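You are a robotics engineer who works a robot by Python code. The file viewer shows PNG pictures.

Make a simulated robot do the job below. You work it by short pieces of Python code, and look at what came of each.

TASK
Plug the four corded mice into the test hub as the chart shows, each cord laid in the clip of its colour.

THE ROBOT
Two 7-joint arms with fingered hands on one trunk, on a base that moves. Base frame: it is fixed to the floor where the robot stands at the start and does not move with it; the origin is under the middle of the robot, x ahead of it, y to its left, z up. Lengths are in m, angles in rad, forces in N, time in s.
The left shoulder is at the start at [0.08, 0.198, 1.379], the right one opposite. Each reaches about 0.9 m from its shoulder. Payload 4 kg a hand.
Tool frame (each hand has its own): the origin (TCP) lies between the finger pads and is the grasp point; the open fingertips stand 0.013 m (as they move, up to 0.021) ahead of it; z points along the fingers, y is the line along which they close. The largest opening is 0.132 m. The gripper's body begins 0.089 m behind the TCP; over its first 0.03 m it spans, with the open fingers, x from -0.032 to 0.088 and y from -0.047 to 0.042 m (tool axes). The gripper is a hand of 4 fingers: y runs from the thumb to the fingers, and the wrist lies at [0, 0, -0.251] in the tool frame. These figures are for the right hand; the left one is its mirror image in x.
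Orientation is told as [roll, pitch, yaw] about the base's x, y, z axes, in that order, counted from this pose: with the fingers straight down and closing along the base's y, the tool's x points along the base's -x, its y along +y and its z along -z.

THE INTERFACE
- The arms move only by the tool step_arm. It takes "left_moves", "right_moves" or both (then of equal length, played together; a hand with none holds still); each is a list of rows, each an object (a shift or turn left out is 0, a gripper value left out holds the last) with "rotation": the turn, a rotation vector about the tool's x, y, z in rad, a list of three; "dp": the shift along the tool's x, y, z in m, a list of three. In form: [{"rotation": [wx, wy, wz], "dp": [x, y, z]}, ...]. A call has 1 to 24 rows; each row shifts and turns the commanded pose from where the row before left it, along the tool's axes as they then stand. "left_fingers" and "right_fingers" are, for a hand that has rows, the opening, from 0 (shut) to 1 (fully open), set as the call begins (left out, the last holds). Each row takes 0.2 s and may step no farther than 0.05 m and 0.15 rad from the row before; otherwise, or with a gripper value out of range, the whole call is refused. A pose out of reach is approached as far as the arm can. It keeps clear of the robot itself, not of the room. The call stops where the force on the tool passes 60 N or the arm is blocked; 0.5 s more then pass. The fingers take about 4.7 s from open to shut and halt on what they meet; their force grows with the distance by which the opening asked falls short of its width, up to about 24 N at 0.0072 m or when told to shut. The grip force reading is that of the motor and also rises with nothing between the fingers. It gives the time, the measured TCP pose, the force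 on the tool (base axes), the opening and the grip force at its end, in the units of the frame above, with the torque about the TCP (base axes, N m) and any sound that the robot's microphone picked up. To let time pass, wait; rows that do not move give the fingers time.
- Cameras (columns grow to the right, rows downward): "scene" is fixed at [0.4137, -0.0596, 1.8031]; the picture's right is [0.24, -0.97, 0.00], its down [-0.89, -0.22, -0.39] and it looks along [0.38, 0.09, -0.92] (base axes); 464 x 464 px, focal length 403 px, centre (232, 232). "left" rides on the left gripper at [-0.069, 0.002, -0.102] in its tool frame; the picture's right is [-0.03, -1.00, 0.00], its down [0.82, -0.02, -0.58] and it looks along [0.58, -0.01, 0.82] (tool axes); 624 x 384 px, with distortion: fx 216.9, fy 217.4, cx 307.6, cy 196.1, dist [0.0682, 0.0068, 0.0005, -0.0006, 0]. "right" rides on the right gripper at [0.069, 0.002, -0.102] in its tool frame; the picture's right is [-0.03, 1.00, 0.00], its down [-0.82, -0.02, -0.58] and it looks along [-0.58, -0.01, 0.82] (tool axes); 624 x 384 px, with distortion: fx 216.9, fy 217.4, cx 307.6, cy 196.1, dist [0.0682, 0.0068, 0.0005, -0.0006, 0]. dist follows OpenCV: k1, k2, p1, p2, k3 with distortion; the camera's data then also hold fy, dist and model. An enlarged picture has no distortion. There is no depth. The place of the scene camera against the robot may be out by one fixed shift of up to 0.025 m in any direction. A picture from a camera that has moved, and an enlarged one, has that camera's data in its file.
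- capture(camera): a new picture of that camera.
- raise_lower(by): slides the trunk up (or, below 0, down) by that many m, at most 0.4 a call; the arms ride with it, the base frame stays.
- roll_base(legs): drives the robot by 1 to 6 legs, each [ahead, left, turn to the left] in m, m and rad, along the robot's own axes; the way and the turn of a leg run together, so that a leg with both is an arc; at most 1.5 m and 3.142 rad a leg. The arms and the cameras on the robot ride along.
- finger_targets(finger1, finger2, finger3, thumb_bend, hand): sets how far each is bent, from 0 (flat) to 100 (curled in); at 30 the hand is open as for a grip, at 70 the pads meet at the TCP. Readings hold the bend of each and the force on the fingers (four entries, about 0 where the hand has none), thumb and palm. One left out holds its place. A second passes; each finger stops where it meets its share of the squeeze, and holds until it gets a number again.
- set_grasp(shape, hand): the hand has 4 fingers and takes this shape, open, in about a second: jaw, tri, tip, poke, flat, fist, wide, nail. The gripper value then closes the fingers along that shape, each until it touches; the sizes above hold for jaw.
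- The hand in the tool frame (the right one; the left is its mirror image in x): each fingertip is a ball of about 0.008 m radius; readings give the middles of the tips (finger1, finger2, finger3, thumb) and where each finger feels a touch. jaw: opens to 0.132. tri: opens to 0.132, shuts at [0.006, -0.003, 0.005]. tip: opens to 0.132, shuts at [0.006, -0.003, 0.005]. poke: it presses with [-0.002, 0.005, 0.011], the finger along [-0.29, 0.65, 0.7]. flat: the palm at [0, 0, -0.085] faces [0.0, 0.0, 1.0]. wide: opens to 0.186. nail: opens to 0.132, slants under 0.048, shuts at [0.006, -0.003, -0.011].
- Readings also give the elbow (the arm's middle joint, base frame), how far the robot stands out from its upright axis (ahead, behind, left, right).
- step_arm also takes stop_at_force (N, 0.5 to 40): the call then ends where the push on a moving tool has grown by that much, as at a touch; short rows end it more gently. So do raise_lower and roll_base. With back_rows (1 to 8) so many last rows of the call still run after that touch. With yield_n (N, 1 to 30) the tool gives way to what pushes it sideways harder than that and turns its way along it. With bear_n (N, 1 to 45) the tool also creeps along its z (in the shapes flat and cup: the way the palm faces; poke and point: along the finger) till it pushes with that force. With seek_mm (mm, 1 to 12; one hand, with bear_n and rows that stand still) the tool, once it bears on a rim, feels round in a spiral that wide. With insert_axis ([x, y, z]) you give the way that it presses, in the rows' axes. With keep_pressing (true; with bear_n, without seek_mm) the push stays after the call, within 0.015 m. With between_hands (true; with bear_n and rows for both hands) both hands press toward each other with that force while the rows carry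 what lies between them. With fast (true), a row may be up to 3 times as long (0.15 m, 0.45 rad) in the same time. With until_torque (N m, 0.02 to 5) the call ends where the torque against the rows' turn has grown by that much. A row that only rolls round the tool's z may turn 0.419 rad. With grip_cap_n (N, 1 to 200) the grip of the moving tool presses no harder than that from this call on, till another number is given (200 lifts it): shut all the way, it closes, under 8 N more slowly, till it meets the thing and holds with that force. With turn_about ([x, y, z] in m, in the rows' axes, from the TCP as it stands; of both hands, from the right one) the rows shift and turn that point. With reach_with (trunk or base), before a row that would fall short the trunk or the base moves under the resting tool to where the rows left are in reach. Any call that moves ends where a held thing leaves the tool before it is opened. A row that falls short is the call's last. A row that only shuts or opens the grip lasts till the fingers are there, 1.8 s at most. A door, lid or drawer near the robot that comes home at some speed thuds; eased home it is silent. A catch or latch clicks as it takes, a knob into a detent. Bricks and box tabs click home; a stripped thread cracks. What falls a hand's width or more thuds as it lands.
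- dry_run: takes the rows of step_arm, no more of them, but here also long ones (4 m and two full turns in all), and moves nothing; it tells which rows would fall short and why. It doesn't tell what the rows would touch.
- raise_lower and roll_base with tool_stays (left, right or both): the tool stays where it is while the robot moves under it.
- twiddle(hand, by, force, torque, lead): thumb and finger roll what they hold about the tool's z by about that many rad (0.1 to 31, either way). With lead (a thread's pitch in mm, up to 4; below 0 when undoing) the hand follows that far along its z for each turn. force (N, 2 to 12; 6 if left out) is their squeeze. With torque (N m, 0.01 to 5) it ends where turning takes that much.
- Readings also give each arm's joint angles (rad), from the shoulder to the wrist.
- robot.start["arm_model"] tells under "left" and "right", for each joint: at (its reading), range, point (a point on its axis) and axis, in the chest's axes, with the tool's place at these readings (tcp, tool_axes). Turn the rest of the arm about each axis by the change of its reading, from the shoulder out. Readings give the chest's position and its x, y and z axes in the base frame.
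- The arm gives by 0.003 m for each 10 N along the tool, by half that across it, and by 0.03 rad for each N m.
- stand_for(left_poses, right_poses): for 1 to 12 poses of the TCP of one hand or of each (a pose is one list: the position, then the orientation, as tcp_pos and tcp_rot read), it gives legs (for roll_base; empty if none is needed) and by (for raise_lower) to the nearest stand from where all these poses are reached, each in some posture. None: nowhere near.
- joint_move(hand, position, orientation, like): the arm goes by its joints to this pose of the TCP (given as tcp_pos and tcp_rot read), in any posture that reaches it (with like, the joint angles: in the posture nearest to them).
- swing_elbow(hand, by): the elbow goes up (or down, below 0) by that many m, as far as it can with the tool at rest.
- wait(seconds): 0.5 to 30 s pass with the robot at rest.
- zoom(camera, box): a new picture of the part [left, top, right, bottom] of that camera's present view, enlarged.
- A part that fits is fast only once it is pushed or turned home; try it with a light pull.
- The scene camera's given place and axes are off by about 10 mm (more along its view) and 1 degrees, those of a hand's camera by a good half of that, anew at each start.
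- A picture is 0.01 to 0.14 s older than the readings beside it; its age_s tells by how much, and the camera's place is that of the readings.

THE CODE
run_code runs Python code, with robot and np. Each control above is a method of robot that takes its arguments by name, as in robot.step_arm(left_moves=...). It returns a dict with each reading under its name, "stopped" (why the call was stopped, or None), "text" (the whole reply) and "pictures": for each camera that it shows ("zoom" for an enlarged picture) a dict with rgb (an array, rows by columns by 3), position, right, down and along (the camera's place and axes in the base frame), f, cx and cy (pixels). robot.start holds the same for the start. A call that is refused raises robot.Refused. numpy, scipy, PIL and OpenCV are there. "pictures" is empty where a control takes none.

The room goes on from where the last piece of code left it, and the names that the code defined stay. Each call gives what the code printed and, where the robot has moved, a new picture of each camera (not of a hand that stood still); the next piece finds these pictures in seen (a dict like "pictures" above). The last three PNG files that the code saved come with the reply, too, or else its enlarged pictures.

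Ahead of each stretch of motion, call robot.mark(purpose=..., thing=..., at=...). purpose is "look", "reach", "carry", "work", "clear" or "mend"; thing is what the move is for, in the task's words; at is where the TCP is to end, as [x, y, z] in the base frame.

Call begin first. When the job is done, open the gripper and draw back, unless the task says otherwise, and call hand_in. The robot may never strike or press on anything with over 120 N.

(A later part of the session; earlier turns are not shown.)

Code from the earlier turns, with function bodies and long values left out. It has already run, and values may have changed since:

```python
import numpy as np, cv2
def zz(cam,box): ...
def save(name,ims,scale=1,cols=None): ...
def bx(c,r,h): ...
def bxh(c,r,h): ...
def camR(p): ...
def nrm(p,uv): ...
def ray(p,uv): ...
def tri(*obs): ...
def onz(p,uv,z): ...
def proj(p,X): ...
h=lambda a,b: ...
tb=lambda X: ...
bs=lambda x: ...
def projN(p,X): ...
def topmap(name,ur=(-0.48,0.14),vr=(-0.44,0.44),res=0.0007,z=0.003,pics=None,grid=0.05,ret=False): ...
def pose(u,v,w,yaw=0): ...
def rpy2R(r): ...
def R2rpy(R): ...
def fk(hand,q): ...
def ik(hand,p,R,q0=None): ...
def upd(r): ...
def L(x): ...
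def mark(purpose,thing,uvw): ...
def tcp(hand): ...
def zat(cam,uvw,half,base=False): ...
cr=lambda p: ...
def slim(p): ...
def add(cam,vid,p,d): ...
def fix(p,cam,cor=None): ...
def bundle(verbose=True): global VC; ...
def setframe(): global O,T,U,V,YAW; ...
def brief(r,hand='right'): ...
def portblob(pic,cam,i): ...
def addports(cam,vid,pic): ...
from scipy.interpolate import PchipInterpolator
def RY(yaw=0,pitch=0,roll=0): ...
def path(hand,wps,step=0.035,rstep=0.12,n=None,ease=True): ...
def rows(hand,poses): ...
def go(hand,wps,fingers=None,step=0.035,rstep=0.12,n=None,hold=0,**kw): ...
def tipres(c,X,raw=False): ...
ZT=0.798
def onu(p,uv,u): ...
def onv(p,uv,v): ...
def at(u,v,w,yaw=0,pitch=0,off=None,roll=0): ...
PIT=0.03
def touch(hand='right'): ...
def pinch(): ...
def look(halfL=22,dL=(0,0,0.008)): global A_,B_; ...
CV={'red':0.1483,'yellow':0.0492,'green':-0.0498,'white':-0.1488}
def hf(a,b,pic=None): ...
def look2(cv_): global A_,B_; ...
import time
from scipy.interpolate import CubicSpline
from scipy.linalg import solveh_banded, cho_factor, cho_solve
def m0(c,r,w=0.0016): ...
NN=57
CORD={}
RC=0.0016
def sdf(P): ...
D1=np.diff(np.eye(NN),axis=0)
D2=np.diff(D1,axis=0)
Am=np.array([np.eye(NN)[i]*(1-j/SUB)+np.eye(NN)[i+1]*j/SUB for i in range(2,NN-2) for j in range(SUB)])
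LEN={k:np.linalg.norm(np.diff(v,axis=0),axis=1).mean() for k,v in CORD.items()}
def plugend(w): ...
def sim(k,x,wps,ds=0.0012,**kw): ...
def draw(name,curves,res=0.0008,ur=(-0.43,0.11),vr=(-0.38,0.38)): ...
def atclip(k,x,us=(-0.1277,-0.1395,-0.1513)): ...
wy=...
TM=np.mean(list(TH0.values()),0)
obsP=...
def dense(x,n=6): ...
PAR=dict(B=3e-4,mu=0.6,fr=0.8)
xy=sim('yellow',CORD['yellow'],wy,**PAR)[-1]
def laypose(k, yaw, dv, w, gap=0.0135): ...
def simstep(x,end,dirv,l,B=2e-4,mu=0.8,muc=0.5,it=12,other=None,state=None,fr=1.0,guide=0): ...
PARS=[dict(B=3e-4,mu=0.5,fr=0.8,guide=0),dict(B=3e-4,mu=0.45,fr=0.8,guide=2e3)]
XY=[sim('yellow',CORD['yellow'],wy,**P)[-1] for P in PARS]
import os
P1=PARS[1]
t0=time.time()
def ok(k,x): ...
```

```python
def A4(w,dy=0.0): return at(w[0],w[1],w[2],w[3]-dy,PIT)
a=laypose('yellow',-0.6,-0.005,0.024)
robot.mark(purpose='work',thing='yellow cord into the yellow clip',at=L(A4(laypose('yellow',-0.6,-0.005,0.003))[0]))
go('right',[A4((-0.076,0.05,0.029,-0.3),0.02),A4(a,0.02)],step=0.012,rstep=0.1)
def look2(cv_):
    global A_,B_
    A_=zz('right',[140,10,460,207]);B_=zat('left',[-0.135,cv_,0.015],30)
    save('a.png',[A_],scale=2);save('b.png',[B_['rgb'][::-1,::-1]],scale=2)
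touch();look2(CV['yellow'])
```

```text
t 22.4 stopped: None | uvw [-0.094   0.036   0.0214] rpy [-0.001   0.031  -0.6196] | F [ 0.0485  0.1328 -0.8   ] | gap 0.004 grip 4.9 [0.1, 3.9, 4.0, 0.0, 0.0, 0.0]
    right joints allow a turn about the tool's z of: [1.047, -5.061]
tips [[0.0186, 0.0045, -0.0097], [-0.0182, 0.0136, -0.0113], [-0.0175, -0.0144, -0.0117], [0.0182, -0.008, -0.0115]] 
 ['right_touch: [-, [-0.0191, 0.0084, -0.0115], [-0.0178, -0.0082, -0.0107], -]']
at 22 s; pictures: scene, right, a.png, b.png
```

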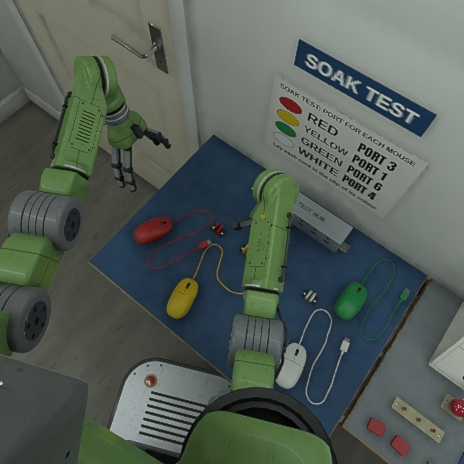

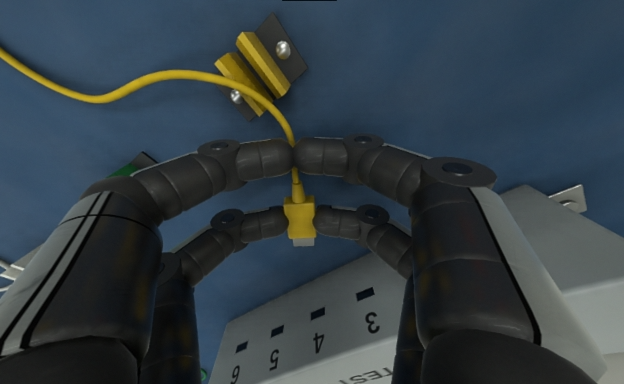

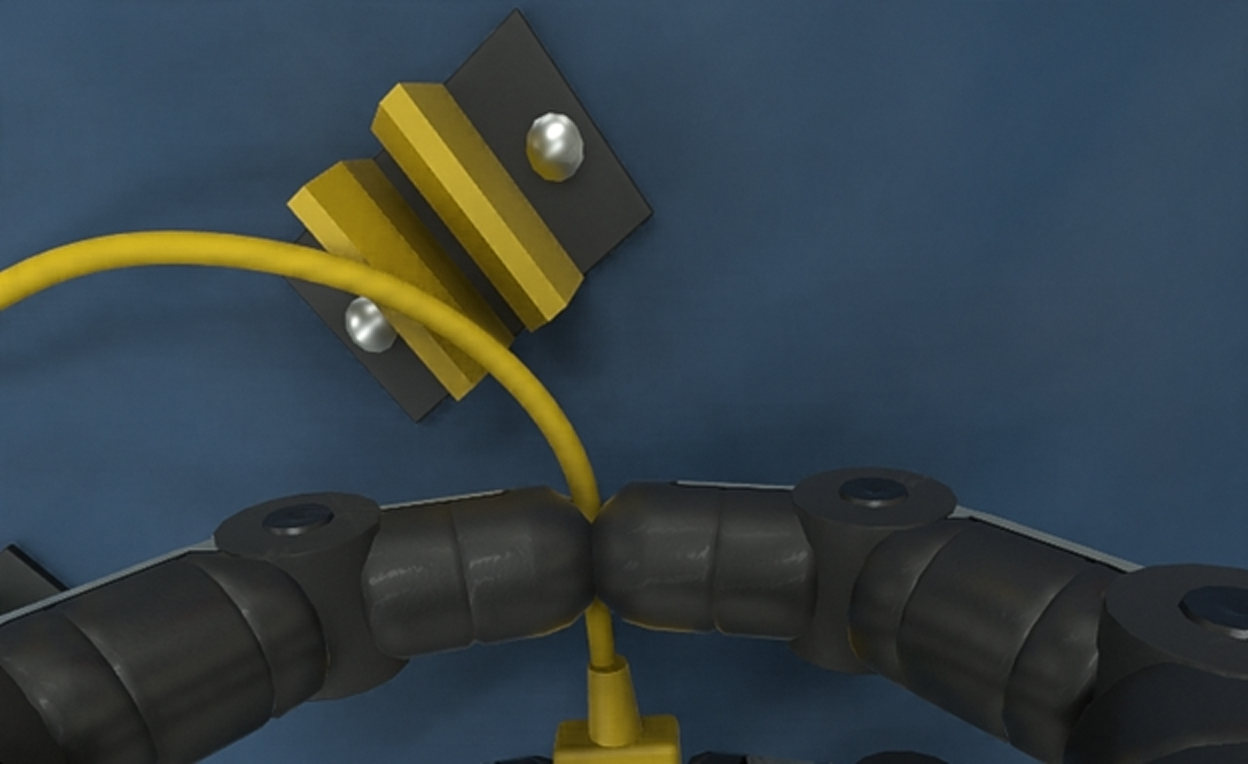

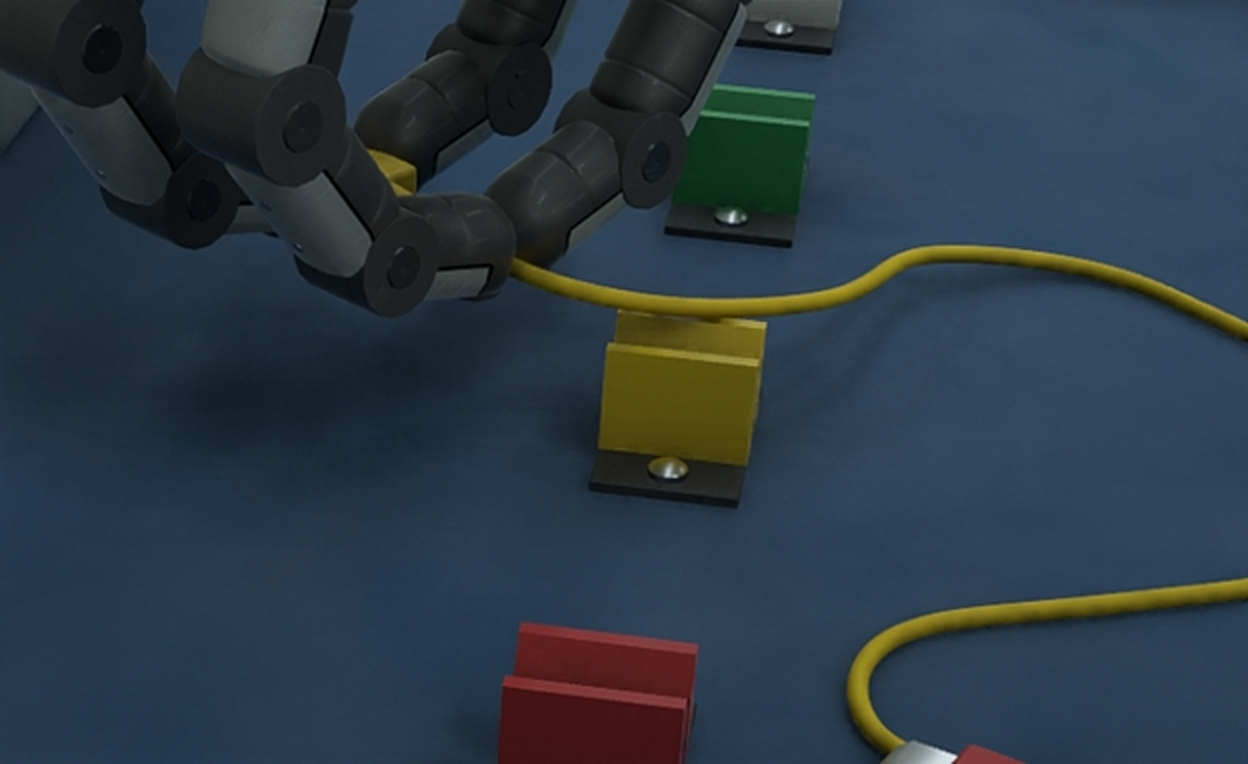

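```python
def poly(pts,n=200):
    p=np.array(pts,float);s=np.r_[0,np.cumsum(np.linalg.norm(np.diff(p,axis=0),axis=1))];return CubicSpline(s,p)(np.linspace(0,s[-1],n))
def rays(p,uvs):
    R=camR(p);d=np.array([R@nrm(p,uv) for uv in uvs]);return np.array(p['position']),d/np.linalg.norm(d,axis=1,keepdims=True)
def stereo(pa,uva,pb,uvb):
    oa,da=rays(pa,uva);ob,db=rays(pb,poly(uvb));out=[]
    for d in da:
        n=np.cross(d,db);e=np.abs(n@(ob-oa))/np.linalg.norm(n,axis=1);j=e.argmin()
        t=np.linalg.lstsq(np.stack([d,-db[j]],1),ob-oa,rcond=None)[0];out.append(np.r_[tb(oa+d*t[0]),e[j]])
    return np.array(out)
pr=fix(seen['right'],'right')
C3=stereo(pr,[(290,132),(275,110),(250,92),(225,81),(200,75),(175,74),(150,79),(125,91),(100,99),(70,93),(40,79)],fix(B_,'left'),[hf(*a) for a in [(515,265),(570,288),(640,303),(720,308),(800,303),(860,287),(900,262),(950,253),(1050,262),(1130,278),(1200,310),(1245,332)]])
print(C3)
pl2=fix(zat('left',[-0.2,0.02,0],50),'left');save('a.png',[pl2['rgb'][::-1,::-1]],scale=2)
```

```text
[[-0.1163  0.0477  0.0261  0.0001]
 [-0.1265  0.0481  0.0244  0.0002]
 [-0.1373  0.0442  0.0224  0.0001]
 [-0.1458  0.0386  0.0206  0.0002]
 [-0.1531  0.0317  0.0187  0.0003]
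 [-0.1593  0.0232  0.0165  0.0001]
 [-0.1647  0.0122  0.0139  0.0003]
 [-0.1689 -0.0022  0.011   0.0001]
 [-0.174  -0.0156  0.0086  0.0003]
 [-0.1827 -0.0248  0.0065  0.0002]
 [-0.1924 -0.0302  0.0043  0.    ]]
at 22 s; pictures: a.png
```

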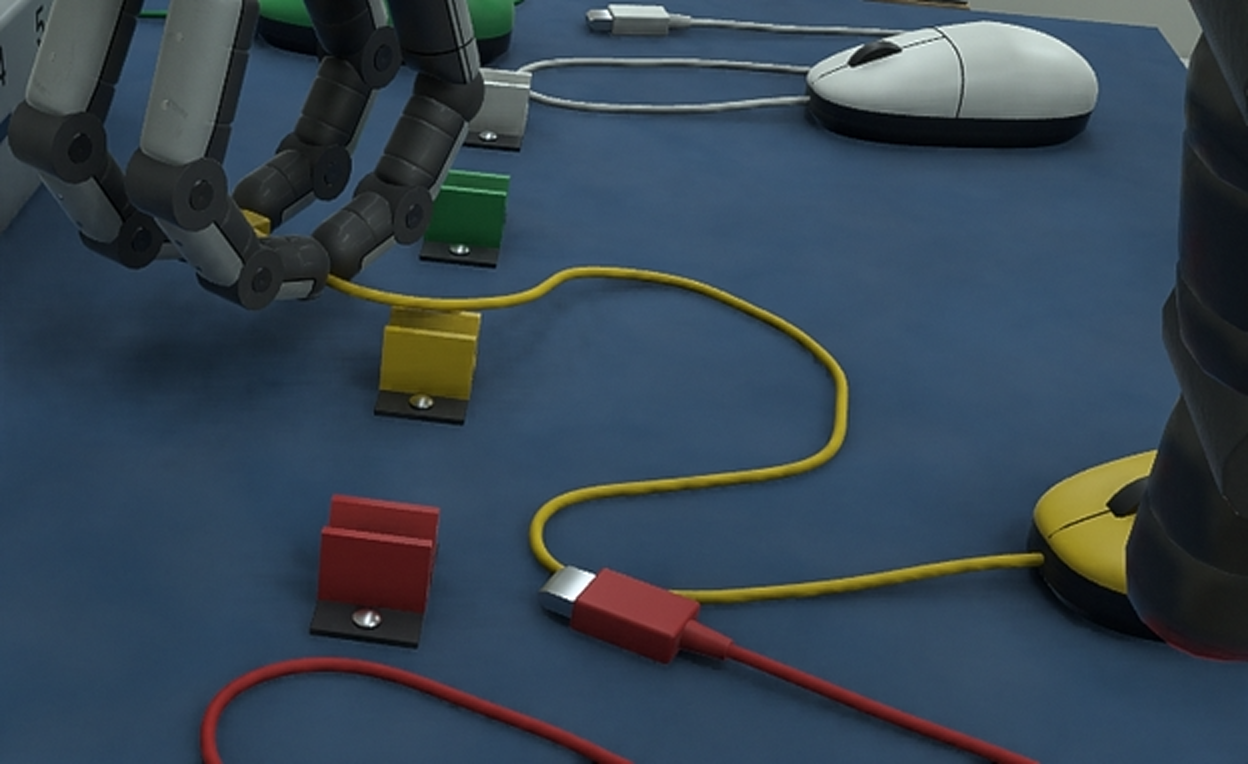

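```python
from scipy.spatial import cKDTree
obsP2=np.array([tb(onz(pl2,hf(*uv),ZT+RC)) for uv in [(680,281),(740,300),(800,335),(835,370),(841,400),(835,445),(800,467),(750,476),(650,486),(560,502),(538,535)]])
Aj=np.array([np.nonzero(a)[0][0] for a in Am]);Aw=np.array([a[np.nonzero(a)[0][0]] for a in Am]);I3=np.eye(3);DD=D2.T@D2
def simstep(x,end,dirv,l,B=2e-4,mu=0.8,muc=0.5,it=10,other=None,state=None,fr=1.0,guide=2e3,kf=0.0):
    x0=x.copy();x=x.copy();tgt=np.array([end-dirv*l,end]);side=np.array([-dirv[1],dirv[0],0])
    ks=3e4;kc=2e3;kb=B/l**3
    def dist(P):
        d=sdf(P)
        if other is not None: d=np.minimum(d,other.query(P)[0]-RC)
        return d
    def ang(x):
        e=np.diff(x,axis=0);return (e[:-1,0]*e[1:,1]-e[:-1,1]*e[1:,0])/l**2
    if state is None: state=(np.where(x[:,2]<RC+3e-4,l,0.),np.zeros(len(Am)),x[:,:2].copy(),ang(x),np.zeros_like(x))
    Ng,Nc,an,tha,vel=state;x[2:-2]+=0.8*vel[2:-2];x[:,2]=np.maximum(x[:,2],np.minimum(x0[:,2],RC))
    near=np.where(dist(Am@x)<0.006)[0];Nc=np.where(np.isin(np.arange(len(Am)),near),Nc,0)
    for k in range(it):
        Hd=np.zeros((NN,3,3));Ho=np.zeros((NN-1,3,3));gr=kb*DD@x;gr[:,2]+=l
        e=np.diff(x,axis=0);ln=np.linalg.norm(e,axis=1);t=e/ln[:,None];f=ks*(ln-l)
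        m0_=fr*TM-np.clip(1.0*(ang(x)-tha),-kf*l,kf*l)
        dM=np.diff(np.r_[0,B/l*m0_,0]);gr+=D1.T@(f[:,None]*t+dM[:,None]*np.stack([-e[:,1],e[:,0],0*ln],1)/l**2)
        tt=t[:,:,None]*t[:,None,:];Hs=ks*tt+(np.maximum(f,0)/ln)[:,None,None]*(I3-tt)
        Hd[:-1]+=Hs;Hd[1:]+=Hs;Ho-=Hs
        if guide: gr[-3]+=guide*((x[-3]-end)@side)*side;Hd[-3]+=guide*np.outer(side,side)
        pen=np.maximum(RC-x[:,2],0);gr[:,2]-=60*pen;Hd[:,2,2]+=60*(x[:,2]<RC+1e-4)
        Ng=0.7*Ng+0.3*np.minimum(60*pen,8*l)
        da=x[:,:2]-an;cf=mu*Ng/np.maximum(np.linalg.norm(da,axis=1),2e-4)
        gr[:,:2]+=cf[:,None]*da;Hd[:,0,0]+=cf;Hd[:,1,1]+=cf
        dx=x-x0;gr+=0.1*dx;Hd+=I3*0.8
        if len(near):
            P=Am[near]@x;d=dist(P);pen=np.maximum(RC-d,0);Nc[near]=0.8*Nc[near]+0.2*np.minimum(kc*pen,2)
            m=np.where((pen>0)|(Nc[near]>1e-3))[0]
            if len(m):
                j=near[m];n=(dist((P[m][:,None]+1e-5*I3).reshape(-1,3)).reshape(-1,3)-d[m][:,None]);n/=np.linalg.norm(n,axis=1,keepdims=True)+1e-12
                nn=n[:,:,None]*n[:,None,:];Pt=I3-nn;dt=np.einsum('nij,nj->ni',Pt,Am[j]@dx);c=muc*Nc[j]/np.sqrt((dt**2).sum(1)+1e-4**2)
                gr+=Am[j].T@(-kc*pen[m][:,None]*n+c[:,None]*dt);K=(kc*np.where(pen[m]>0,1,0.3))[:,None,None]*nn+c[:,None,None]*Pt;w=Aw[j][:,None,None]
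                np.add.at(Hd,Aj[j],w*w*K);np.add.at(Hd,Aj[j]+1,(1-w)**2*K);np.add.at(Ho,Aj[j],w*(1-w)*K)
        kk=kb*(2 if kf>0 else 1)
        Hd+=kk*np.diag(DD)[:,None,None]*I3;Ho+=kk*np.diag(DD,1)[:,None,None]*I3
        db=tgt-x[-2:];rhs=-gr[2:-2];rhs[-1]-=Ho[-2]@db[0]+kk*db[1];rhs[-2]-=kk*db[0]
        nf=NN-4;ab=np.zeros((7,nf,3))
        for a in range(3):
            for b in range(3):
                if a>=b: ab[a-b,:,b]=Hd[2:-2,a,b]
                ab[3+a-b,:-1,b]+=Ho[2:-2,a,b]
        ab[6,:-2,:]=kk
        s=solveh_banded(ab.reshape(7,-1),rhs.ravel(),lower=True,check_finite=False);mx=np.abs(s).max()
        if mx>0.003: s*=0.003/mx
        x[2:-2]+=s.reshape(-1,3);x[-2:]=tgt
    da=x[:,:2]-an;nd=np.linalg.norm(da,axis=1,keepdims=True);an=x[:,:2]-da*np.minimum(1,2e-4/(nd+1e-12))
    th=ang(x);tha=th-np.clip(th-tha,-kf*l,kf*l)
    return x,(Ng,Nc,an,tha,x-x0)
class XS(np.ndarray): st=None
def sim(k,x,wps,ds=0.0015,**kw):
    wps=np.array(wps,float);seg=np.linalg.norm(np.diff(wps,axis=0)*[1,1,1,0.03],axis=1)+1e-6;s=np.r_[0,np.cumsum(seg)]
    f=PchipInterpolator(s,wps);out=[];st=getattr(x,'st',None);x=np.array(x)
    for i in range(len(seg)):
        for t in np.linspace(s[i],s[i+1],int(seg[i]/ds)+2)[1:]:
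            x,st=simstep(x,*plugend(f(t)),LEN[k],state=st,**kw)
        o=x.copy().view(XS);o.st=st;out.append(o)
    return out
wy2=wy+[(-0.076,0.05,0.029,-0.3),laypose('yellow',-0.6,-0.005,0.024)]
C1=np.array([[-0.2294,0.039,0.0301],[-0.2489,0.0312,0.0251],[-0.2625,0.0226,0.0209]])
def dcur(P,x): return np.sqrt((cKDTree(dense(np.array(x))).query(P)[0]**2).mean())
def cost(P,ret=False):
    o=sim('yellow',CORD['yellow'],wy2,**P)
    e=[dcur(C1,o[2]),0.5*dcur(obsP,o[3]),0.5*dcur(obsP2,o[5]),dcur(C3[:,:3],o[5]),dcur(np.array([[-0.1513,0.0342,0.019]]),o[3])]
    return (sum(e),np.round(e,4),o)
rng=np.random.default_rng(0);FIT=[];t0=time.time()
while time.time()-t0<70:
    P=dict(B=float(np.exp(rng.uniform(np.log(1.8e-4),np.log(6e-4)))),mu=rng.uniform(0.15,1.0),fr=rng.uniform(0.2,1.1),kf=float(rng.choice([0,rng.uniform(0,15)])),muc=rng.uniform(0.2,1.0),guide=float(rng.choice([100,2e3])))
    FIT.append((*cost(P)[:2],P))
FIT.sort(key=lambda a:a[0]);print(len(FIT))
for f_ in FIT[:10]: print(round(f_[0],4),f_[1],{k:round(v,5) for k,v in f_[2].items()})
```

```text
216
0.0177 [0.002  0.0032 0.0024 0.0056 0.0045] {'B': 0.00035, 'mu': 0.46447, 'fr': 0.74527, 'kf': 0.25008, 'muc': 0.63186, 'guide': 100.0}
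0.0177 [0.003  0.0034 0.0028 0.0054 0.0031] {'B': 0.00043, 'mu': 0.48871, 'fr': 0.64911, 'kf': 2.98239, 'muc': 0.35972, 'guide': 2000.0}
0.0178 [0.0017 0.0038 0.0026 0.0065 0.0032] {'B': 0.00026, 'mu': 0.4702, 'fr': 0.64478, 'kf': 7.08701, 'muc': 0.33855, 'guide': 2000.0}
0.0179 [0.0019 0.0033 0.0026 0.0056 0.0045] {'B': 0.00035, 'mu': 0.4792, 'fr': 0.76151, 'kf': 0.0, 'muc': 0.44256, 'guide': 100.0}
0.0179 [0.0027 0.0035 0.0029 0.0064 0.0024] {'B': 0.00045, 'mu': 0.52334, 'fr': 0.72954, 'kf': 0.0, 'muc': 0.42407, 'guide': 2000.0}
0.018 [0.0022 0.0035 0.003  0.0058 0.0035] {'B': 0.00043, 'mu': 0.37163, 'fr': 0.64293, 'kf': 0.0, 'muc': 0.86206, 'guide': 2000.0}
0.0182 [0.0014 0.0052 0.0048 0.0047 0.0021] {'B': 0.00031, 'mu': 0.8213, 'fr': 1.02883, 'kf': 13.54085, 'muc': 0.45838, 'guide': 2000.0}
0.0183 [0.0027 0.0044 0.0041 0.0043 0.0027] {'B': 0.00035, 'mu': 0.65774, 'fr': 0.9726, 'kf': 7.0, 'muc': 0.61912, 'guide': 2000.0}
0.0184 [0.0017 0.004  0.0038 0.0042 0.0046] {'B': 0.00035, 'mu': 0.29772, 'fr': 0.54758, 'kf': 4.36275, 'muc': 0.7157, 'guide': 2000.0}
0.0185 [0.0014 0.0035 0.0029 0.008  0.0027] {'B': 0.00039, 'mu': 0.44312, 'fr': 0.7038, 'kf': 0.0, 'muc': 0.88544, 'guide': 2000.0}
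at 22 s; pictures: none, as the robot has not moved
```

```python
cur=[('white',np.vstack([C3[:,:3],obsP2]),2)]
for f_ in FIT[:10]:
    o=cost(f_[2])[2];cur.append(('yellow',o[5],1));print(atclip('yellow',o[3]),atclip('yellow',o[5]))
draw('a.png',cur,res=0.00035,ur=(-0.32,0.01),vr=(-0.12,0.22))
```

```text
[(-3.8, 23.7), (-10.9, 20.4), (-20.8, 16.3)] [(-4.7, 24.3), (-8.2, 21.3), (-15.2, 17.4)]
[(-2.2, 24.0), (-9.0, 21.1), (-19.1, 17.3)] [(-2.8, 24.5), (-6.5, 21.7), (-14.0, 18.3)]
[(-2.1, 23.7), (-8.9, 20.5), (-18.4, 16.4)] [(-2.9, 24.5), (-6.6, 21.8), (-13.8, 18.2)]
[(-3.7, 23.7), (-10.9, 20.4), (-20.7, 16.4)] [(-4.8, 24.3), (-8.4, 21.2), (-15.4, 17.3)]
[(-2.0, 24.1), (-8.5, 21.3), (-18.1, 17.7)] [(-2.2, 24.9), (-5.4, 22.4), (-12.0, 19.2)]
[(-2.3, 24.0), (-9.3, 20.9), (-19.7, 17.1)] [(-2.0, 24.9), (-5.1, 22.4), (-11.9, 19.2)]
[(-2.0, 23.9), (-8.2, 21.0), (-17.3, 17.4)] [(-3.0, 24.4), (-6.9, 21.7), (-14.3, 18.3)]
[(-2.1, 23.9), (-8.7, 21.0), (-18.3, 17.3)] [(-2.8, 24.5), (-6.5, 21.7), (-14.0, 18.3)]
[(-2.5, 23.7), (-10.0, 20.3), (-21.3, 16.0)] [(-2.6, 24.6), (-6.6, 21.7), (-14.7, 18.0)]
[(-2.0, 23.9), (-8.5, 20.9), (-18.1, 17.0)] [(-1.0, 25.4), (-3.1, 23.2), (-8.5, 20.5)]
at 22 s; pictures: a.png
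```

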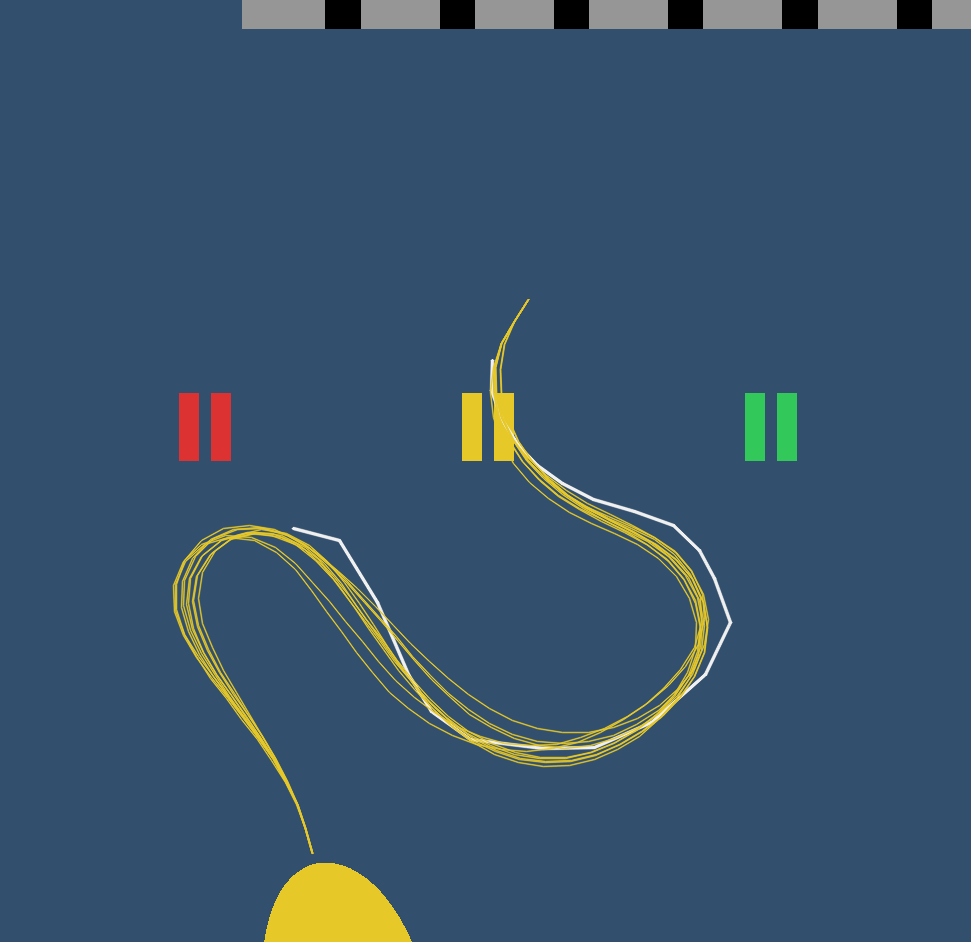

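```python
def crs(a,b): return np.stack([a[:,1]*b[:,2]-a[:,2]*b[:,1],a[:,2]*b[:,0]-a[:,0]*b[:,2],a[:,0]*b[:,1]-a[:,1]*b[:,0]],1)
def simstep(x,end,dirv,l,B=2e-4,mu=0.8,muc=0.5,it=10,other=None,state=None,fr=1.0,guide=2e3,Mf=0.0,Bf=1e-3):
    x0=x.copy();x=x.copy();tgt=np.array([end-dirv*l,end]);side=np.array([-dirv[1],dirv[0],0]);side/=np.linalg.norm(side);up=np.cross(dirv,side)
    ks=3e4;kc=2e3;kb=B/l**3;lim=max(Mf*l/Bf,1e-9)
    def dist(P):
        d=sdf(P)
        if other is not None: d=np.minimum(d,other.query(P)[0]-RC)
        return d
    def ang(e):
        c=crs(e[:-1],e[1:])/l**2;m=e[:-1]+e[1:];s=np.stack([-m[:,1],m[:,0],0*m[:,0]],1);s/=np.linalg.norm(s,axis=1,keepdims=True)+1e-9
        return np.stack([c[:,2],(c*s).sum(1)],1),s
    if state is None: state=(np.where(x[:,2]<RC+3e-4,l,0.),np.zeros(len(Am)),x[:,:2].copy(),ang(np.diff(x,axis=0))[0]+np.stack([np.clip((1-fr)*TM*B/Bf,-lim,lim),0*TM],1),np.zeros_like(x))
    Ng,Nc,an,tha,vel=state;x[2:-2]+=0.8*vel[2:-2];x[:,2]=np.maximum(x[:,2],np.minimum(x0[:,2],RC));x[-2:]+=0.8*vel[-2:]
    nm=dist(Am@x)<0.006;near=np.where(nm)[0];Nc=Nc*nm
    for k in range(it):
        Hd=np.zeros((NN,3,3));Ho=np.zeros((NN-1,3,3));gr=kb*DD@x;gr[:,2]+=l
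        e=np.diff(x,axis=0);ln=np.linalg.norm(e,axis=1);t=e/ln[:,None];f=ks*(ln-l)
        th,sv=ang(t*l);dth=th-tha;sec=np.minimum(1,lim/(np.abs(dth)+1e-12));mm=Bf/l*sec*dth
        Mv=np.zeros((NN,3));Mv[1:-1]=mm[:,1:]*sv;Mv[1:-1,2]+=mm[:,0]-B/l*fr*TM
        gr+=D1.T@(f[:,None]*t-crs(np.diff(Mv,axis=0),t)/l)
        tt=t[:,:,None]*t[:,None,:];Hs=ks*tt+(np.maximum(f,0)/ln)[:,None,None]*(I3-tt)
        Hd[:-1]+=Hs;Hd[1:]+=Hs;Ho-=Hs
        if guide:
            gr[-3]+=guide*((x[-3]-x[-2])@side)*side;Hd[-3]+=guide*np.outer(side,side)
        pen=np.maximum(RC-x[:,2],0);gr[:,2]-=60*pen;Hd[:,2,2]+=60*(x[:,2]<RC+1e-4)
        Ng=0.7*Ng+0.3*np.minimum(60*pen,8*l)
        da=x[:,:2]-an;cf=mu*Ng/np.maximum(np.linalg.norm(da,axis=1),2e-4)
        gr[:,:2]+=cf[:,None]*da;Hd[:,0,0]+=cf;Hd[:,1,1]+=cf
        dx=x-x0;gr+=0.1*dx;Hd+=I3*0.8
        if len(near):
            P=Am[near]@x;d=dist(P);pen=np.maximum(RC-d,0);Nc[near]=0.8*Nc[near]+0.2*np.minimum(kc*pen,2)
            m=np.where((pen>0)|(Nc[near]>1e-3))[0]
            if len(m):
                j=near[m];n=(dist((P[m][:,None]+1e-5*I3).reshape(-1,3)).reshape(-1,3)-d[m][:,None]);n/=np.linalg.norm(n,axis=1,keepdims=True)+1e-12
                nn=n[:,:,None]*n[:,None,:];Pt=I3-nn;dt=np.einsum('nij,nj->ni',Pt,Am[j]@dx);c=muc*Nc[j]/np.sqrt((dt**2).sum(1)+1e-4**2)
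                gr+=Am[j].T@(-kc*pen[m][:,None]*n+c[:,None]*dt);K=(kc*np.where(pen[m]>0,1,0.3))[:,None,None]*nn+c[:,None,None]*Pt;w=Aw[j][:,None,None]
                np.add.at(Hd,Aj[j],w*w*K);np.add.at(Hd,Aj[j]+1,(1-w)**2*K);np.add.at(Ho,Aj[j],w*(1-w)*K)
        kj=kb+Bf/l**3*sec.max(1);KD=D2.T@(kj[:,None]*D2)
        Hd+=np.diag(KD)[:,None,None]*I3;Ho+=np.diag(KD,1)[:,None,None]*I3
        db=tgt-x[-2:];rhs=-gr[2:-2];rhs[-1]-=Ho[-2]@db[0]+kj[-1]*db[1];rhs[-2]-=kj[-2]*db[0]
        nf=NN-4;ab=np.zeros((7,nf,3))
        for a in range(3):
            for b in range(3):
                if a>=b: ab[a-b,:,b]=Hd[2:-2,a,b]
                ab[3+a-b,:-1,b]+=Ho[2:-2,a,b]
        ab[6,:-2,:]=kj[2:-2,None]
        s=solveh_banded(ab.reshape(7,-1),rhs.ravel(),lower=True,check_finite=False);mx=np.abs(s).max()
        if mx>0.003: s*=0.003/mx
        x[2:-2]+=s.reshape(-1,3);x[-2:]=tgt
    da=x[:,:2]-an;nd=np.linalg.norm(da,axis=1,keepdims=True);an=x[:,:2]-da*np.minimum(1,2e-4/(nd+1e-12))
    th=ang(np.diff(x,axis=0))[0];tha=th-np.clip(th-tha,-lim,lim)
    return x,(Ng,Nc,an,tha,x-x0)
def dvec(yaw,tilt): return np.array([np.cos(yaw)*np.cos(tilt),np.sin(yaw)*np.cos(tilt),np.sin(tilt)])
def plugend(w):
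    d=dvec(w[3],w[4]);return np.array(w[:3])+0.004*dvec(w[3],w[4]+np.pi/2)-0.0195*d,d
def sim(k,x,wps,ds=0.0015,**kw):
    wps=np.array([(tuple(w)+(0,))[:5] for w in wps],float);seg=np.linalg.norm(np.diff(wps,axis=0)*[1,1,1,0.03,0.03],axis=1)+1e-6;s=np.r_[0,np.cumsum(seg)]
    f=PchipInterpolator(s,wps);out=[];st=getattr(x,'st',None);x=np.array(x)
    for i in range(len(seg)):
        for t in np.linspace(s[i],s[i+1],int(seg[i]/ds)+2)[1:]:
            x,st=simstep(x,*plugend(f(t)),LEN[k],state=st,**kw)
        o=x.copy().view(XS);o.st=st;out.append(o)
    return out
lu=lambda a,b:float(np.exp(rng.uniform(np.log(a),np.log(b))))
FIT=[];t0=time.time()
while time.time()-t0<100:
    if len(FIT)<110: P=dict(B=lu(2e-5,3e-4),mu=rng.uniform(0.2,1.0),fr=float(rng.choice([0,0.5,1.0])),Mf=lu(5e-4,8e-3),Bf=lu(3e-4,3e-3),muc=rng.uniform(0.2,1.0))
    else:
        FIT.sort(key=lambda a:a[0]);P={k:v*np.exp(rng.normal()*0.2) for k,v in FIT[rng.integers(8)][2].items()}
    FIT.append((*cost(P)[:2],P))
FIT.sort(key=lambda a:a[0]);print(len(FIT))
cur=[('white',np.vstack([C3[:,:3],obsP2]),2)]
for f_ in FIT[:8]:
    print(round(f_[0],4),f_[1],{k:round(float(v),5) for k,v in f_[2].items()});o=cost(f_[2])[2];cur.append(('yellow',o[5],1))
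draw('a.png',cur,res=0.00035,ur=(-0.32,0.01),vr=(-0.12,0.22))
```

```text
293
0.0154 [0.0006 0.0053 0.0047 0.0042 0.0007] {'B': 2e-05, 'mu': 0.54532, 'fr': 0.0, 'Mf': 0.0064, 'Bf': 0.00032, 'muc': 0.85945}
0.0155 [0.0006 0.0053 0.0049 0.0039 0.0008] {'B': 2e-05, 'mu': 0.50533, 'fr': 0.0, 'Mf': 0.00597, 'Bf': 0.00031, 'muc': 1.40547}
0.0157 [0.0007 0.0052 0.0047 0.0039 0.0011] {'B': 1e-05, 'mu': 0.54464, 'fr': 0.0, 'Mf': 0.00658, 'Bf': 0.00033, 'muc': 0.98248}
0.0157 [0.0006 0.0053 0.0049 0.0038 0.001 ] {'B': 2e-05, 'mu': 0.51029, 'fr': 0.0, 'Mf': 0.00662, 'Bf': 0.00031, 'muc': 1.46641}
0.0157 [0.0006 0.0053 0.005  0.0038 0.001 ] {'B': 2e-05, 'mu': 0.48736, 'fr': 0.0, 'Mf': 0.0057, 'Bf': 0.0003, 'muc': 1.45365}
0.0157 [0.0006 0.0053 0.005  0.0039 0.001 ] {'B': 2e-05, 'mu': 0.49654, 'fr': 0.0, 'Mf': 0.00671, 'Bf': 0.00031, 'muc': 1.14498}
0.0158 [0.0006 0.0053 0.0051 0.0036 0.0011] {'B': 3e-05, 'mu': 0.48234, 'fr': 0.0, 'Mf': 0.00621, 'Bf': 0.00031, 'muc': 1.67017}
0.0158 [0.0009 0.0052 0.0044 0.0042 0.0011] {'B': 1e-05, 'mu': 0.63583, 'fr': 0.0, 'Mf': 0.00679, 'Bf': 0.00035, 'muc': 0.82692}
at 22 s; pictures: a.png
```

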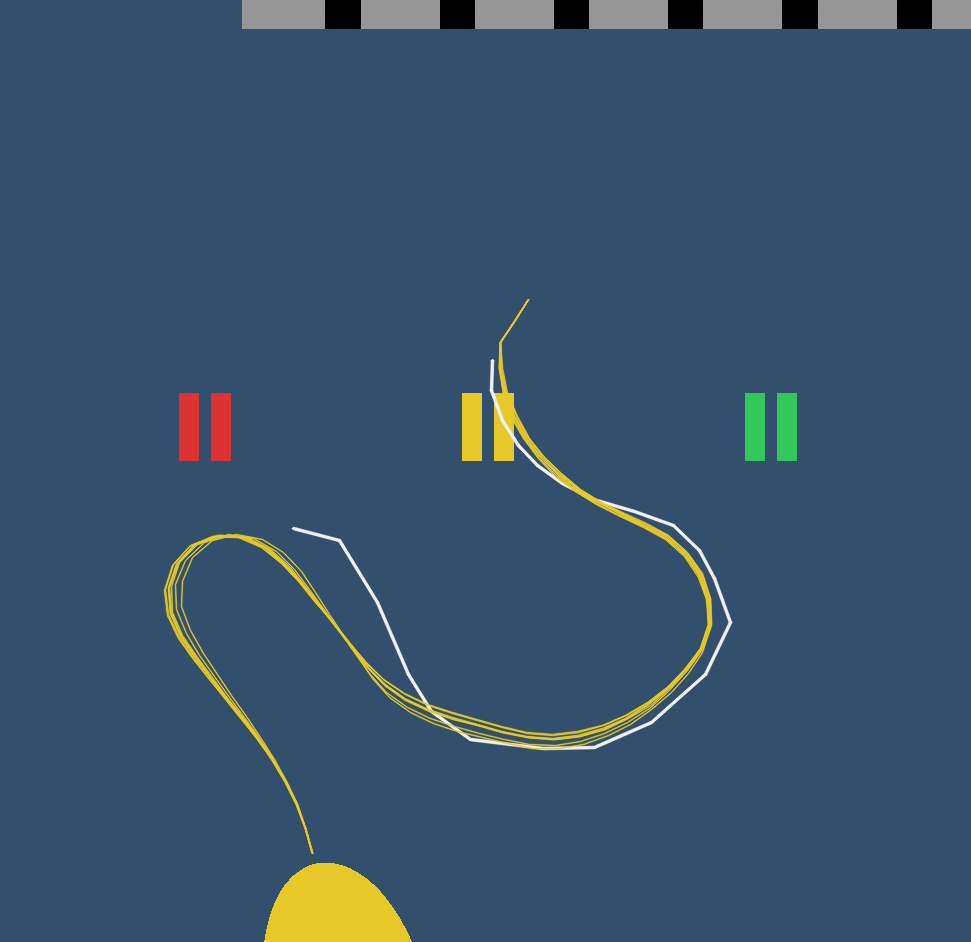

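```python
ENS=[dict(B=3.5e-4,mu=0.5,fr=0.78,Mf=0,muc=0.6),dict(B=2e-5,mu=0.55,fr=0,Mf=0.0064,Bf=3.2e-4,muc=0.7),dict(B=1.2e-4,mu=0.8,fr=0.5,Mf=0.004,Bf=6e-4,muc=0.8),
     dict(B=2.5e-4,mu=0.8,fr=1.0,Mf=0.003,Bf=3e-4,muc=0.5),dict(B=6e-5,mu=0.7,fr=0,Mf=0.0035,Bf=1.5e-3,muc=0.4)]
XE=[]
for P in ENS:
    c=cost(P);XE.append(c[2][5]);print(c[1],atclip('yellow',c[2][5]))
def rp(ru,rv,rw,yaw,tilt=0):
    # pose from the rear pair: rw = height of its underside
    c=np.array([ru,rv,rw+0.008])+0.036*dvec(yaw,tilt)-0.008*dvec(yaw,tilt+np.pi/2);return (*c,yaw,tilt)
FB=np.array([(x,s*(y0+y),0.008+z) for x,y0 in[(0,0.014),(-0.036,0.0065)] for s in(1,-1) for y,z in[(0,0),(0.008,0.003),(0.016,0.006),(0.024,0.009),(0.035,0.022),(0.045,0.037)]])
def fingerpts(w):
    w=(tuple(w)+(0,))[:5];d=dvec(w[3],w[4]);u_=dvec(w[3],w[4]+np.pi/2);return np.array(w[:3])+FB@np.stack([d,np.cross(u_,d),u_])
def interp(wps,n=40):
    wps=np.array([(tuple(w)+(0,))[:5] for w in wps],float);seg=np.linalg.norm(np.diff(wps,axis=0)*[1,1,1,0.03,0.03],axis=1)+1e-6;s=np.r_[0,np.cumsum(seg)]
    return PchipInterpolator(s,wps)(np.linspace(0,s[-1],n)),s[-1]
def clear(wps):
    P=np.vstack([fingerpts(w) for w in interp(wps)[0]]);return min(sdf(P).min()-0.009,P[:,2].min()-0.008)
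def score(k,x):
    c=atclip(k,np.array(x))
    return max(b if abs(a)<4.5 else 25+abs(a) for a,b in c) if len(c)==3 else 99
cv_=CV['yellow'];w0=wy2[-1];t0=time.time()
for name,pre in [('none',[]),('sweep3',[rp(-0.115,cv_+0.03,0.028,-0.5,0.25)]),('sweep6',[rp(-0.115,cv_+0.06,0.03,-0.3,0.1)])]:
  for ru in(-0.128,-0.14):
    for yaw,dv in[(-0.4,0.003),(-0.7,0.0),(-0.7,0.004)]:
      for tilt in(0.4,0.7):
        wps=[w0]+pre+[rp(ru,cv_+dv,0.021,yaw,tilt),rp(-0.116,cv_+dv-0.004,0.017,yaw*0.8,tilt),rp(-0.111,cv_-0.003,0.003,yaw*0.5,tilt*0.6)]
        print(name,ru,yaw,dv,tilt,round(clear(wps),4),[score('yellow',sim('yellow',x,wps,**P)[-1]) for P,x in zip(ENS,XE)])
print(time.time()-t0)
```

```text
[0.0008 0.0045 0.0043 0.012  0.0016] [(0.9, 24.6), (0.4, 22.0), (-3.3, 18.7)]
[0.0006 0.0053 0.0047 0.004  0.0008] [(-6.0, 25.3), (-11.1, 22.4), (-19.6, 18.5)]
[0.0029 0.0094 0.0078 0.0193 0.002 ] [(-1.6, 24.7), (-3.7, 22.7), (-8.0, 20.3)]
[0.0026 0.0062 0.0053 0.0094 0.0008] [(-2.4, 24.7), (-5.4, 22.4), (-11.4, 19.4)]
[0.0042 0.011  0.0098 0.0266 0.0012] [(-0.5, 23.2), (-1.6, 21.2), (-4.2, 19.0)]
none -0.128 -0.4 0.003 0.4 0.0014 [10.8, 56.0, 11.0, 17.2, 5.8]
none -0.128 -0.4 0.003 0.7 0.0014 [9.2, 53.9, 10.6, 9.4, 6.6]
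none -0.128 -0.7 0.0 0.4 0.0003 [9.9, 56.0, 10.3, 10.3, 5.6]
none -0.128 -0.7 0.0 0.7 0.0002 [7.6, 56.1, 9.6, 8.2, 5.2]
none -0.128 -0.7 0.004 0.4 0.0005 [12.4, 47.3, 12.8, 15.6, 7.4]
none -0.128 -0.7 0.004 0.7 -0.0003 [11.3, 48.1, 12.4, 12.0, 9.2]
none -0.14 -0.4 0.003 0.4 0.0003 [16.7, 57.1, 16.9, 17.7, 4.9]
none -0.14 -0.4 0.003 0.7 0.0002 [15.6, 53.8, 16.3, 16.9, 4.7]
none -0.14 -0.7 0.0 0.4 -0.0006 [9.9, 58.4, 16.1, 16.7, 5.0]
none -0.14 -0.7 0.0 0.7 -0.0006 [7.8, 55.9, 15.5, 16.1, 2.0]
none -0.14 -0.7 0.004 0.4 0.0006 [12.5, 33.9, 13.1, 13.3, 9.8]
none -0.14 -0.7 0.004 0.7 -0.0001 [11.0, 18.6, 13.1, 12.3, 7.0]
sweep3 -0.128 -0.4 0.003 0.4 0.0013 [17.2, 57.6, 15.8, 15.7, 35.6]
sweep3 -0.128 -0.4 0.003 0.7 0.0013 [16.1, 38.7, 16.1, 15.6, 35.9]
sweep3 -0.128 -0.7 0.0 0.4 0.0002 [15.9, 59.7, 15.1, 15.3, 35.6]
sweep3 -0.128 -0.7 0.0 0.7 0.0003 [15.5, 39.0, 16.2, 16.1, 35.9]
sweep3 -0.128 -0.7 0.004 0.4 0.0005 [15.6, 29.6, 16.6, 15.9, 35.8]
sweep3 -0.128 -0.7 0.004 0.7 -0.0003 [50.7, 17.8, 35.2, 16.6, 37.4]
sweep3 -0.14 -0.4 0.003 0.4 0.0002 [16.7, 57.2, 13.0, 17.9, 35.9]
sweep3 -0.14 -0.4 0.003 0.7 0.0002 [15.7, 57.9, 13.7, 16.1, 37.2]
sweep3 -0.14 -0.7 0.0 0.4 -0.0007 [9.8, 56.6, 11.8, 16.7, 35.8]
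sweep3 -0.14 -0.7 0.0 0.7 -0.0006 [7.8, 58.0, 12.7, 10.4, 36.8]
sweep3 -0.14 -0.7 0.004 0.4 0.0004 [12.5, 46.9, 15.8, 13.7, 37.2]
sweep3 -0.14 -0.7 0.004 0.7 -0.0001 [11.0, 32.1, 35.4, 13.5, 37.1]
sweep6 -0.128 -0.4 0.003 0.4 0.0015 [16.6, 18.4, 15.5, 17.3, 35.5]
sweep6 -0.128 -0.4 0.003 0.7 0.0014 [16.7, 35.7, 16.7, 16.9, 35.8]
sweep6 -0.128 -0.7 0.0 0.4 0.0003 [15.9, 62.9, 15.3, 15.3, 35.5]
sweep6 -0.128 -0.7 0.0 0.7 0.0003 [36.2, 45.6, 16.4, 15.9, 35.9]
sweep6 -0.128 -0.7 0.004 0.4 0.0005 [18.0, 18.1, 16.8, 15.9, 35.5]
sweep6 -0.128 -0.7 0.004 0.7 -0.0003 [48.8, 35.9, 35.3, 16.4, 37.3]
sweep6 -0.14 -0.4 0.003 0.4 0.0004 [16.8, 58.1, 13.2, 17.8, 35.7]
sweep6 -0.14 -0.4 0.003 0.7 0.0002 [15.8, 59.5, 13.8, 16.1, 37.2]
sweep6 -0.14 -0.7 0.0 0.4 -0.0006 [9.9, 58.2, 12.6, 16.6, 35.5]
sweep6 -0.14 -0.7 0.0 0.7 -0.0003 [7.9, 61.2, 12.4, 10.4, 35.9]
sweep6 -0.14 -0.7 0.004 0.4 0.0006 [12.5, 48.0, 15.8, 13.9, 37.1]
sweep6 -0.14 -0.7 0.004 0.7 -0.0001 [11.0, 48.6, 35.4, 13.5, 37.1]
57.77892470359802
at 22 s; pictures: none, as the robot has not moved
```

```python
def A4(w,dy=0.04):
    w=(tuple(w)+(0,))[:5];return at(w[0],w[1],w[2],w[3]-dy,PIT-w[4])
w1=rp(-0.12,cv_-0.001,0.025,-0.68,0.25);w2=rp(-0.13,cv_+0.002,0.0225,-0.75,0.6)
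print(robot.dry_run(right_moves=rows('right',path('right',[A4(w1),A4(w2)],0.01,0.08)))['text'])
go('right',[A4(w1),A4(w2)],step=0.01,rstep=0.08)
touch();look2(cv_)
```

```text
every row is in reach
right fingertips at the last pose, as now bent (base frame): [[0.81, -0.007, 0.829], [0.829, -0.032, 0.85], [0.802, -0.041, 0.85], [0.798, -0.011, 0.83]]
t 24.7 stopped: None | uvw [-0.1151  0.0375  0.034 ] rpy [ 0.002  -0.572  -0.7876] | F [0.3268 0.4829 0.1   ] | gap 0.0041 grip 4.6 [0.0, 3.9, 4.0, 0.0, 0.0, 0.1]
    right joints allow a turn about the tool's z of: [0.698, -5.76]
tips [[0.0186, 0.0045, -0.0097], [-0.0182, 0.0136, -0.0113], [-0.0175, -0.0144, -0.0117], [0.0182, -0.008, -0.0115]] 
 ['right_touch: [-, [-0.0187, 0.0073, -0.0104], [-0.0178, -0.008, -0.0107], -]']
at 25 s; pictures: scene, right, a.png, b.png
```

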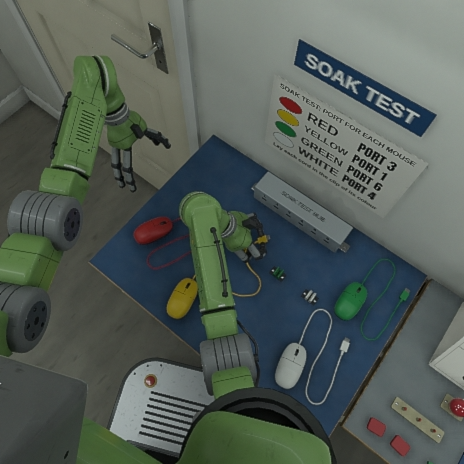

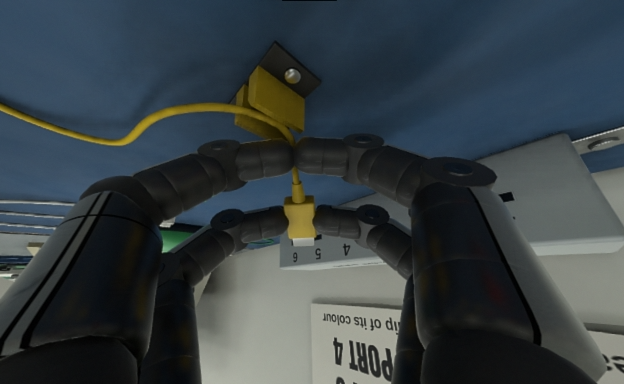

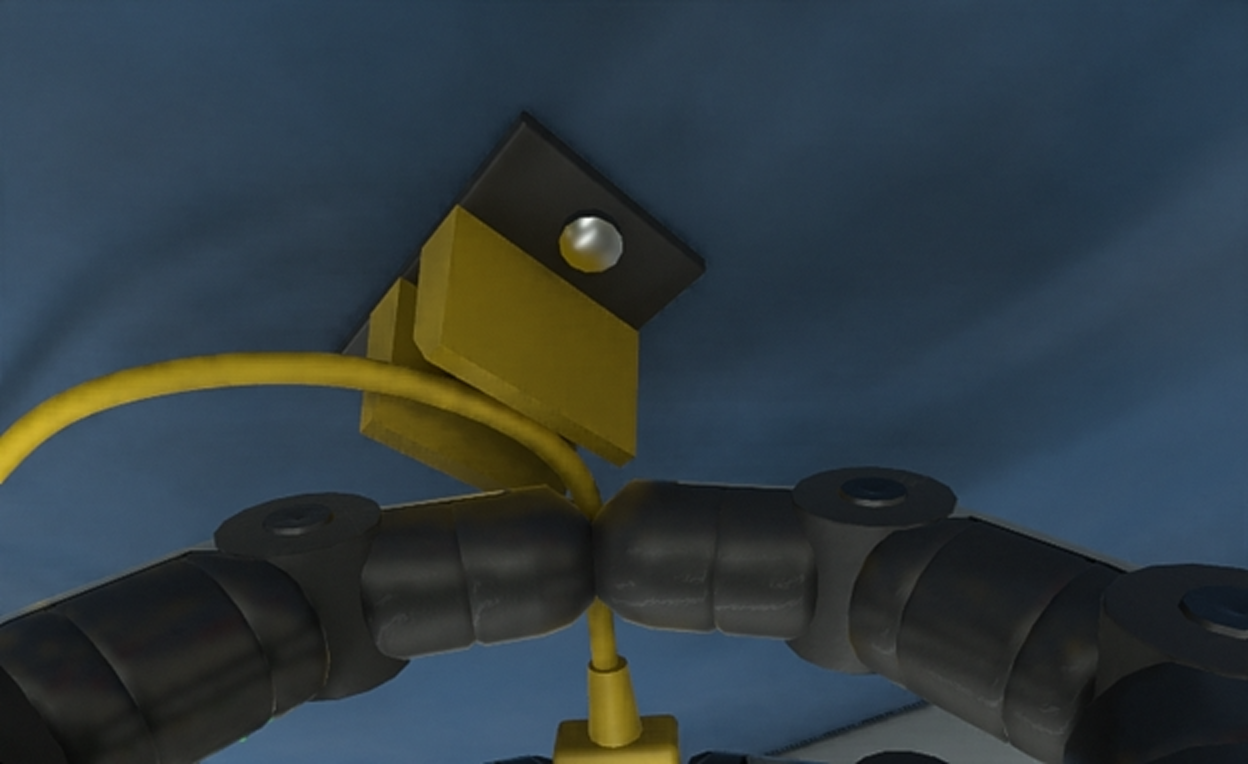

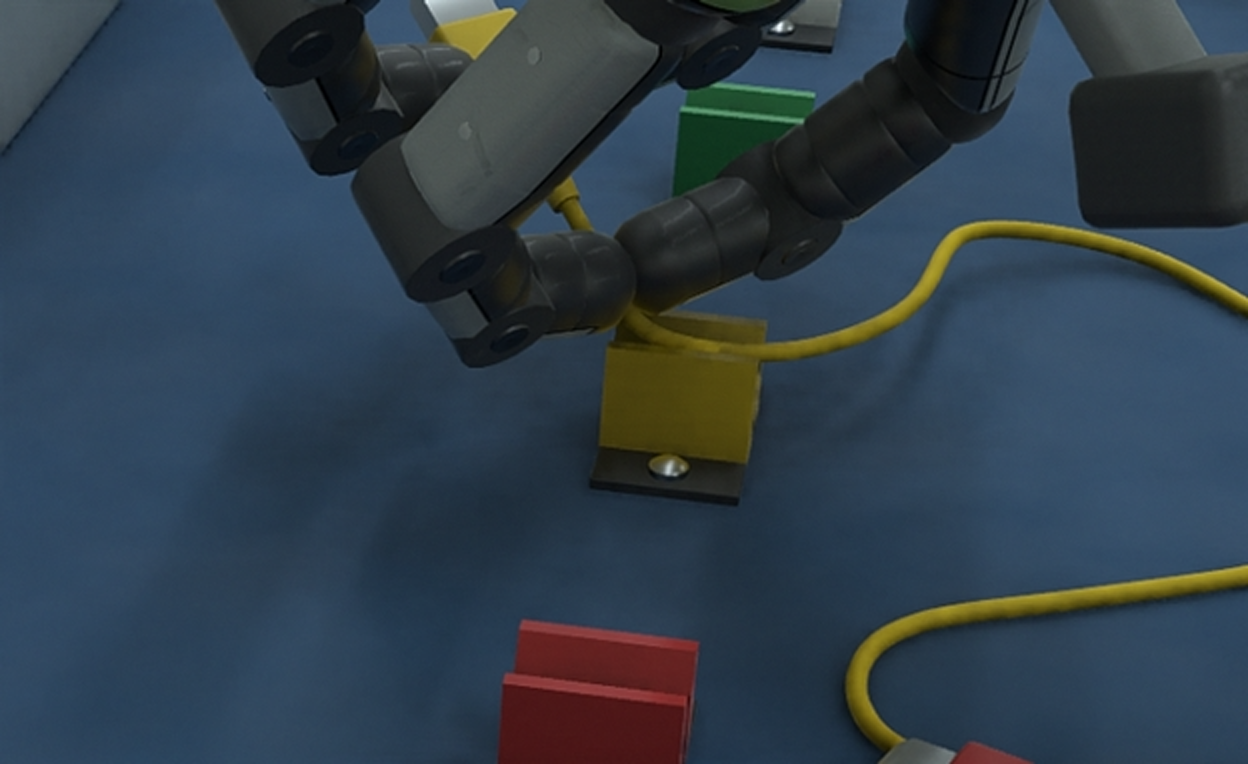

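```python
C4=stereo(fix(A_,'right'),[h(*a) for a in [(580,480),(540,440),(480,405),(420,383),(365,372),(280,367),(180,376),(80,400),(10,450)]],fix(B_,'left'),[hf(*a) for a in [(628,315),(660,337),(715,348),(770,352),(830,343),(890,318),(930,280),(955,240),(1000,229)]])
print(C4-[0,cv_,0,0])
w3=rp(-0.117,cv_-0.002,0.0185,-0.65,0.6);w4=rp(-0.1115,cv_-0.003,0.010,-0.5,0.5);w5=rp(-0.1115,cv_-0.003,0.003,-0.4,0.35)
print(clear([w2,w3,w4,w5]))
go('right',[A4(w3),A4(w4),A4(w5)],step=0.005,rstep=0.08,stop_at_force=6)
touch();look2(cv_)
```

```text
[[-0.1304 -0.0024  0.0206  0.0001]
 [-0.1356 -0.0031  0.0174  0.    ]
 [-0.143  -0.0037  0.0165  0.0001]
 [-0.1488 -0.0063  0.0152  0.    ]
 [-0.1531 -0.0104  0.0136  0.    ]
 [-0.1594 -0.018   0.0116  0.    ]
 [-0.1664 -0.029   0.0095  0.0001]
 [-0.174  -0.0372  0.0119  0.    ]
 [-0.1781 -0.054   0.0108  0.    ]]
0.0004917670585735147
t 27.2 stopped: None | uvw [-0.0902  0.0392  0.0068] rpy [ 0.     -0.321  -0.4486] | F [1.3053 0.2763 2.6   ] | gap 0.0042 grip 4.8 [1.6, 3.9, 4.0, 0.0, 0.0, 0.1]
    right joints allow a turn about the tool's z of: [1.047, -5.236]
tips [[0.0186, 0.0045, -0.0097], [-0.0182, 0.0136, -0.0113], [-0.0175, -0.0144, -0.0117], [0.0182, -0.008, -0.0115]] 
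 ['right_touch: [[0.0233, 0.002, -0.0028], [-0.0191, 0.0078, -0.0099], [-0.0179, -0.0079, -0.0115], -]']
at 27 s; pictures: scene, right, a.png, b.png
```

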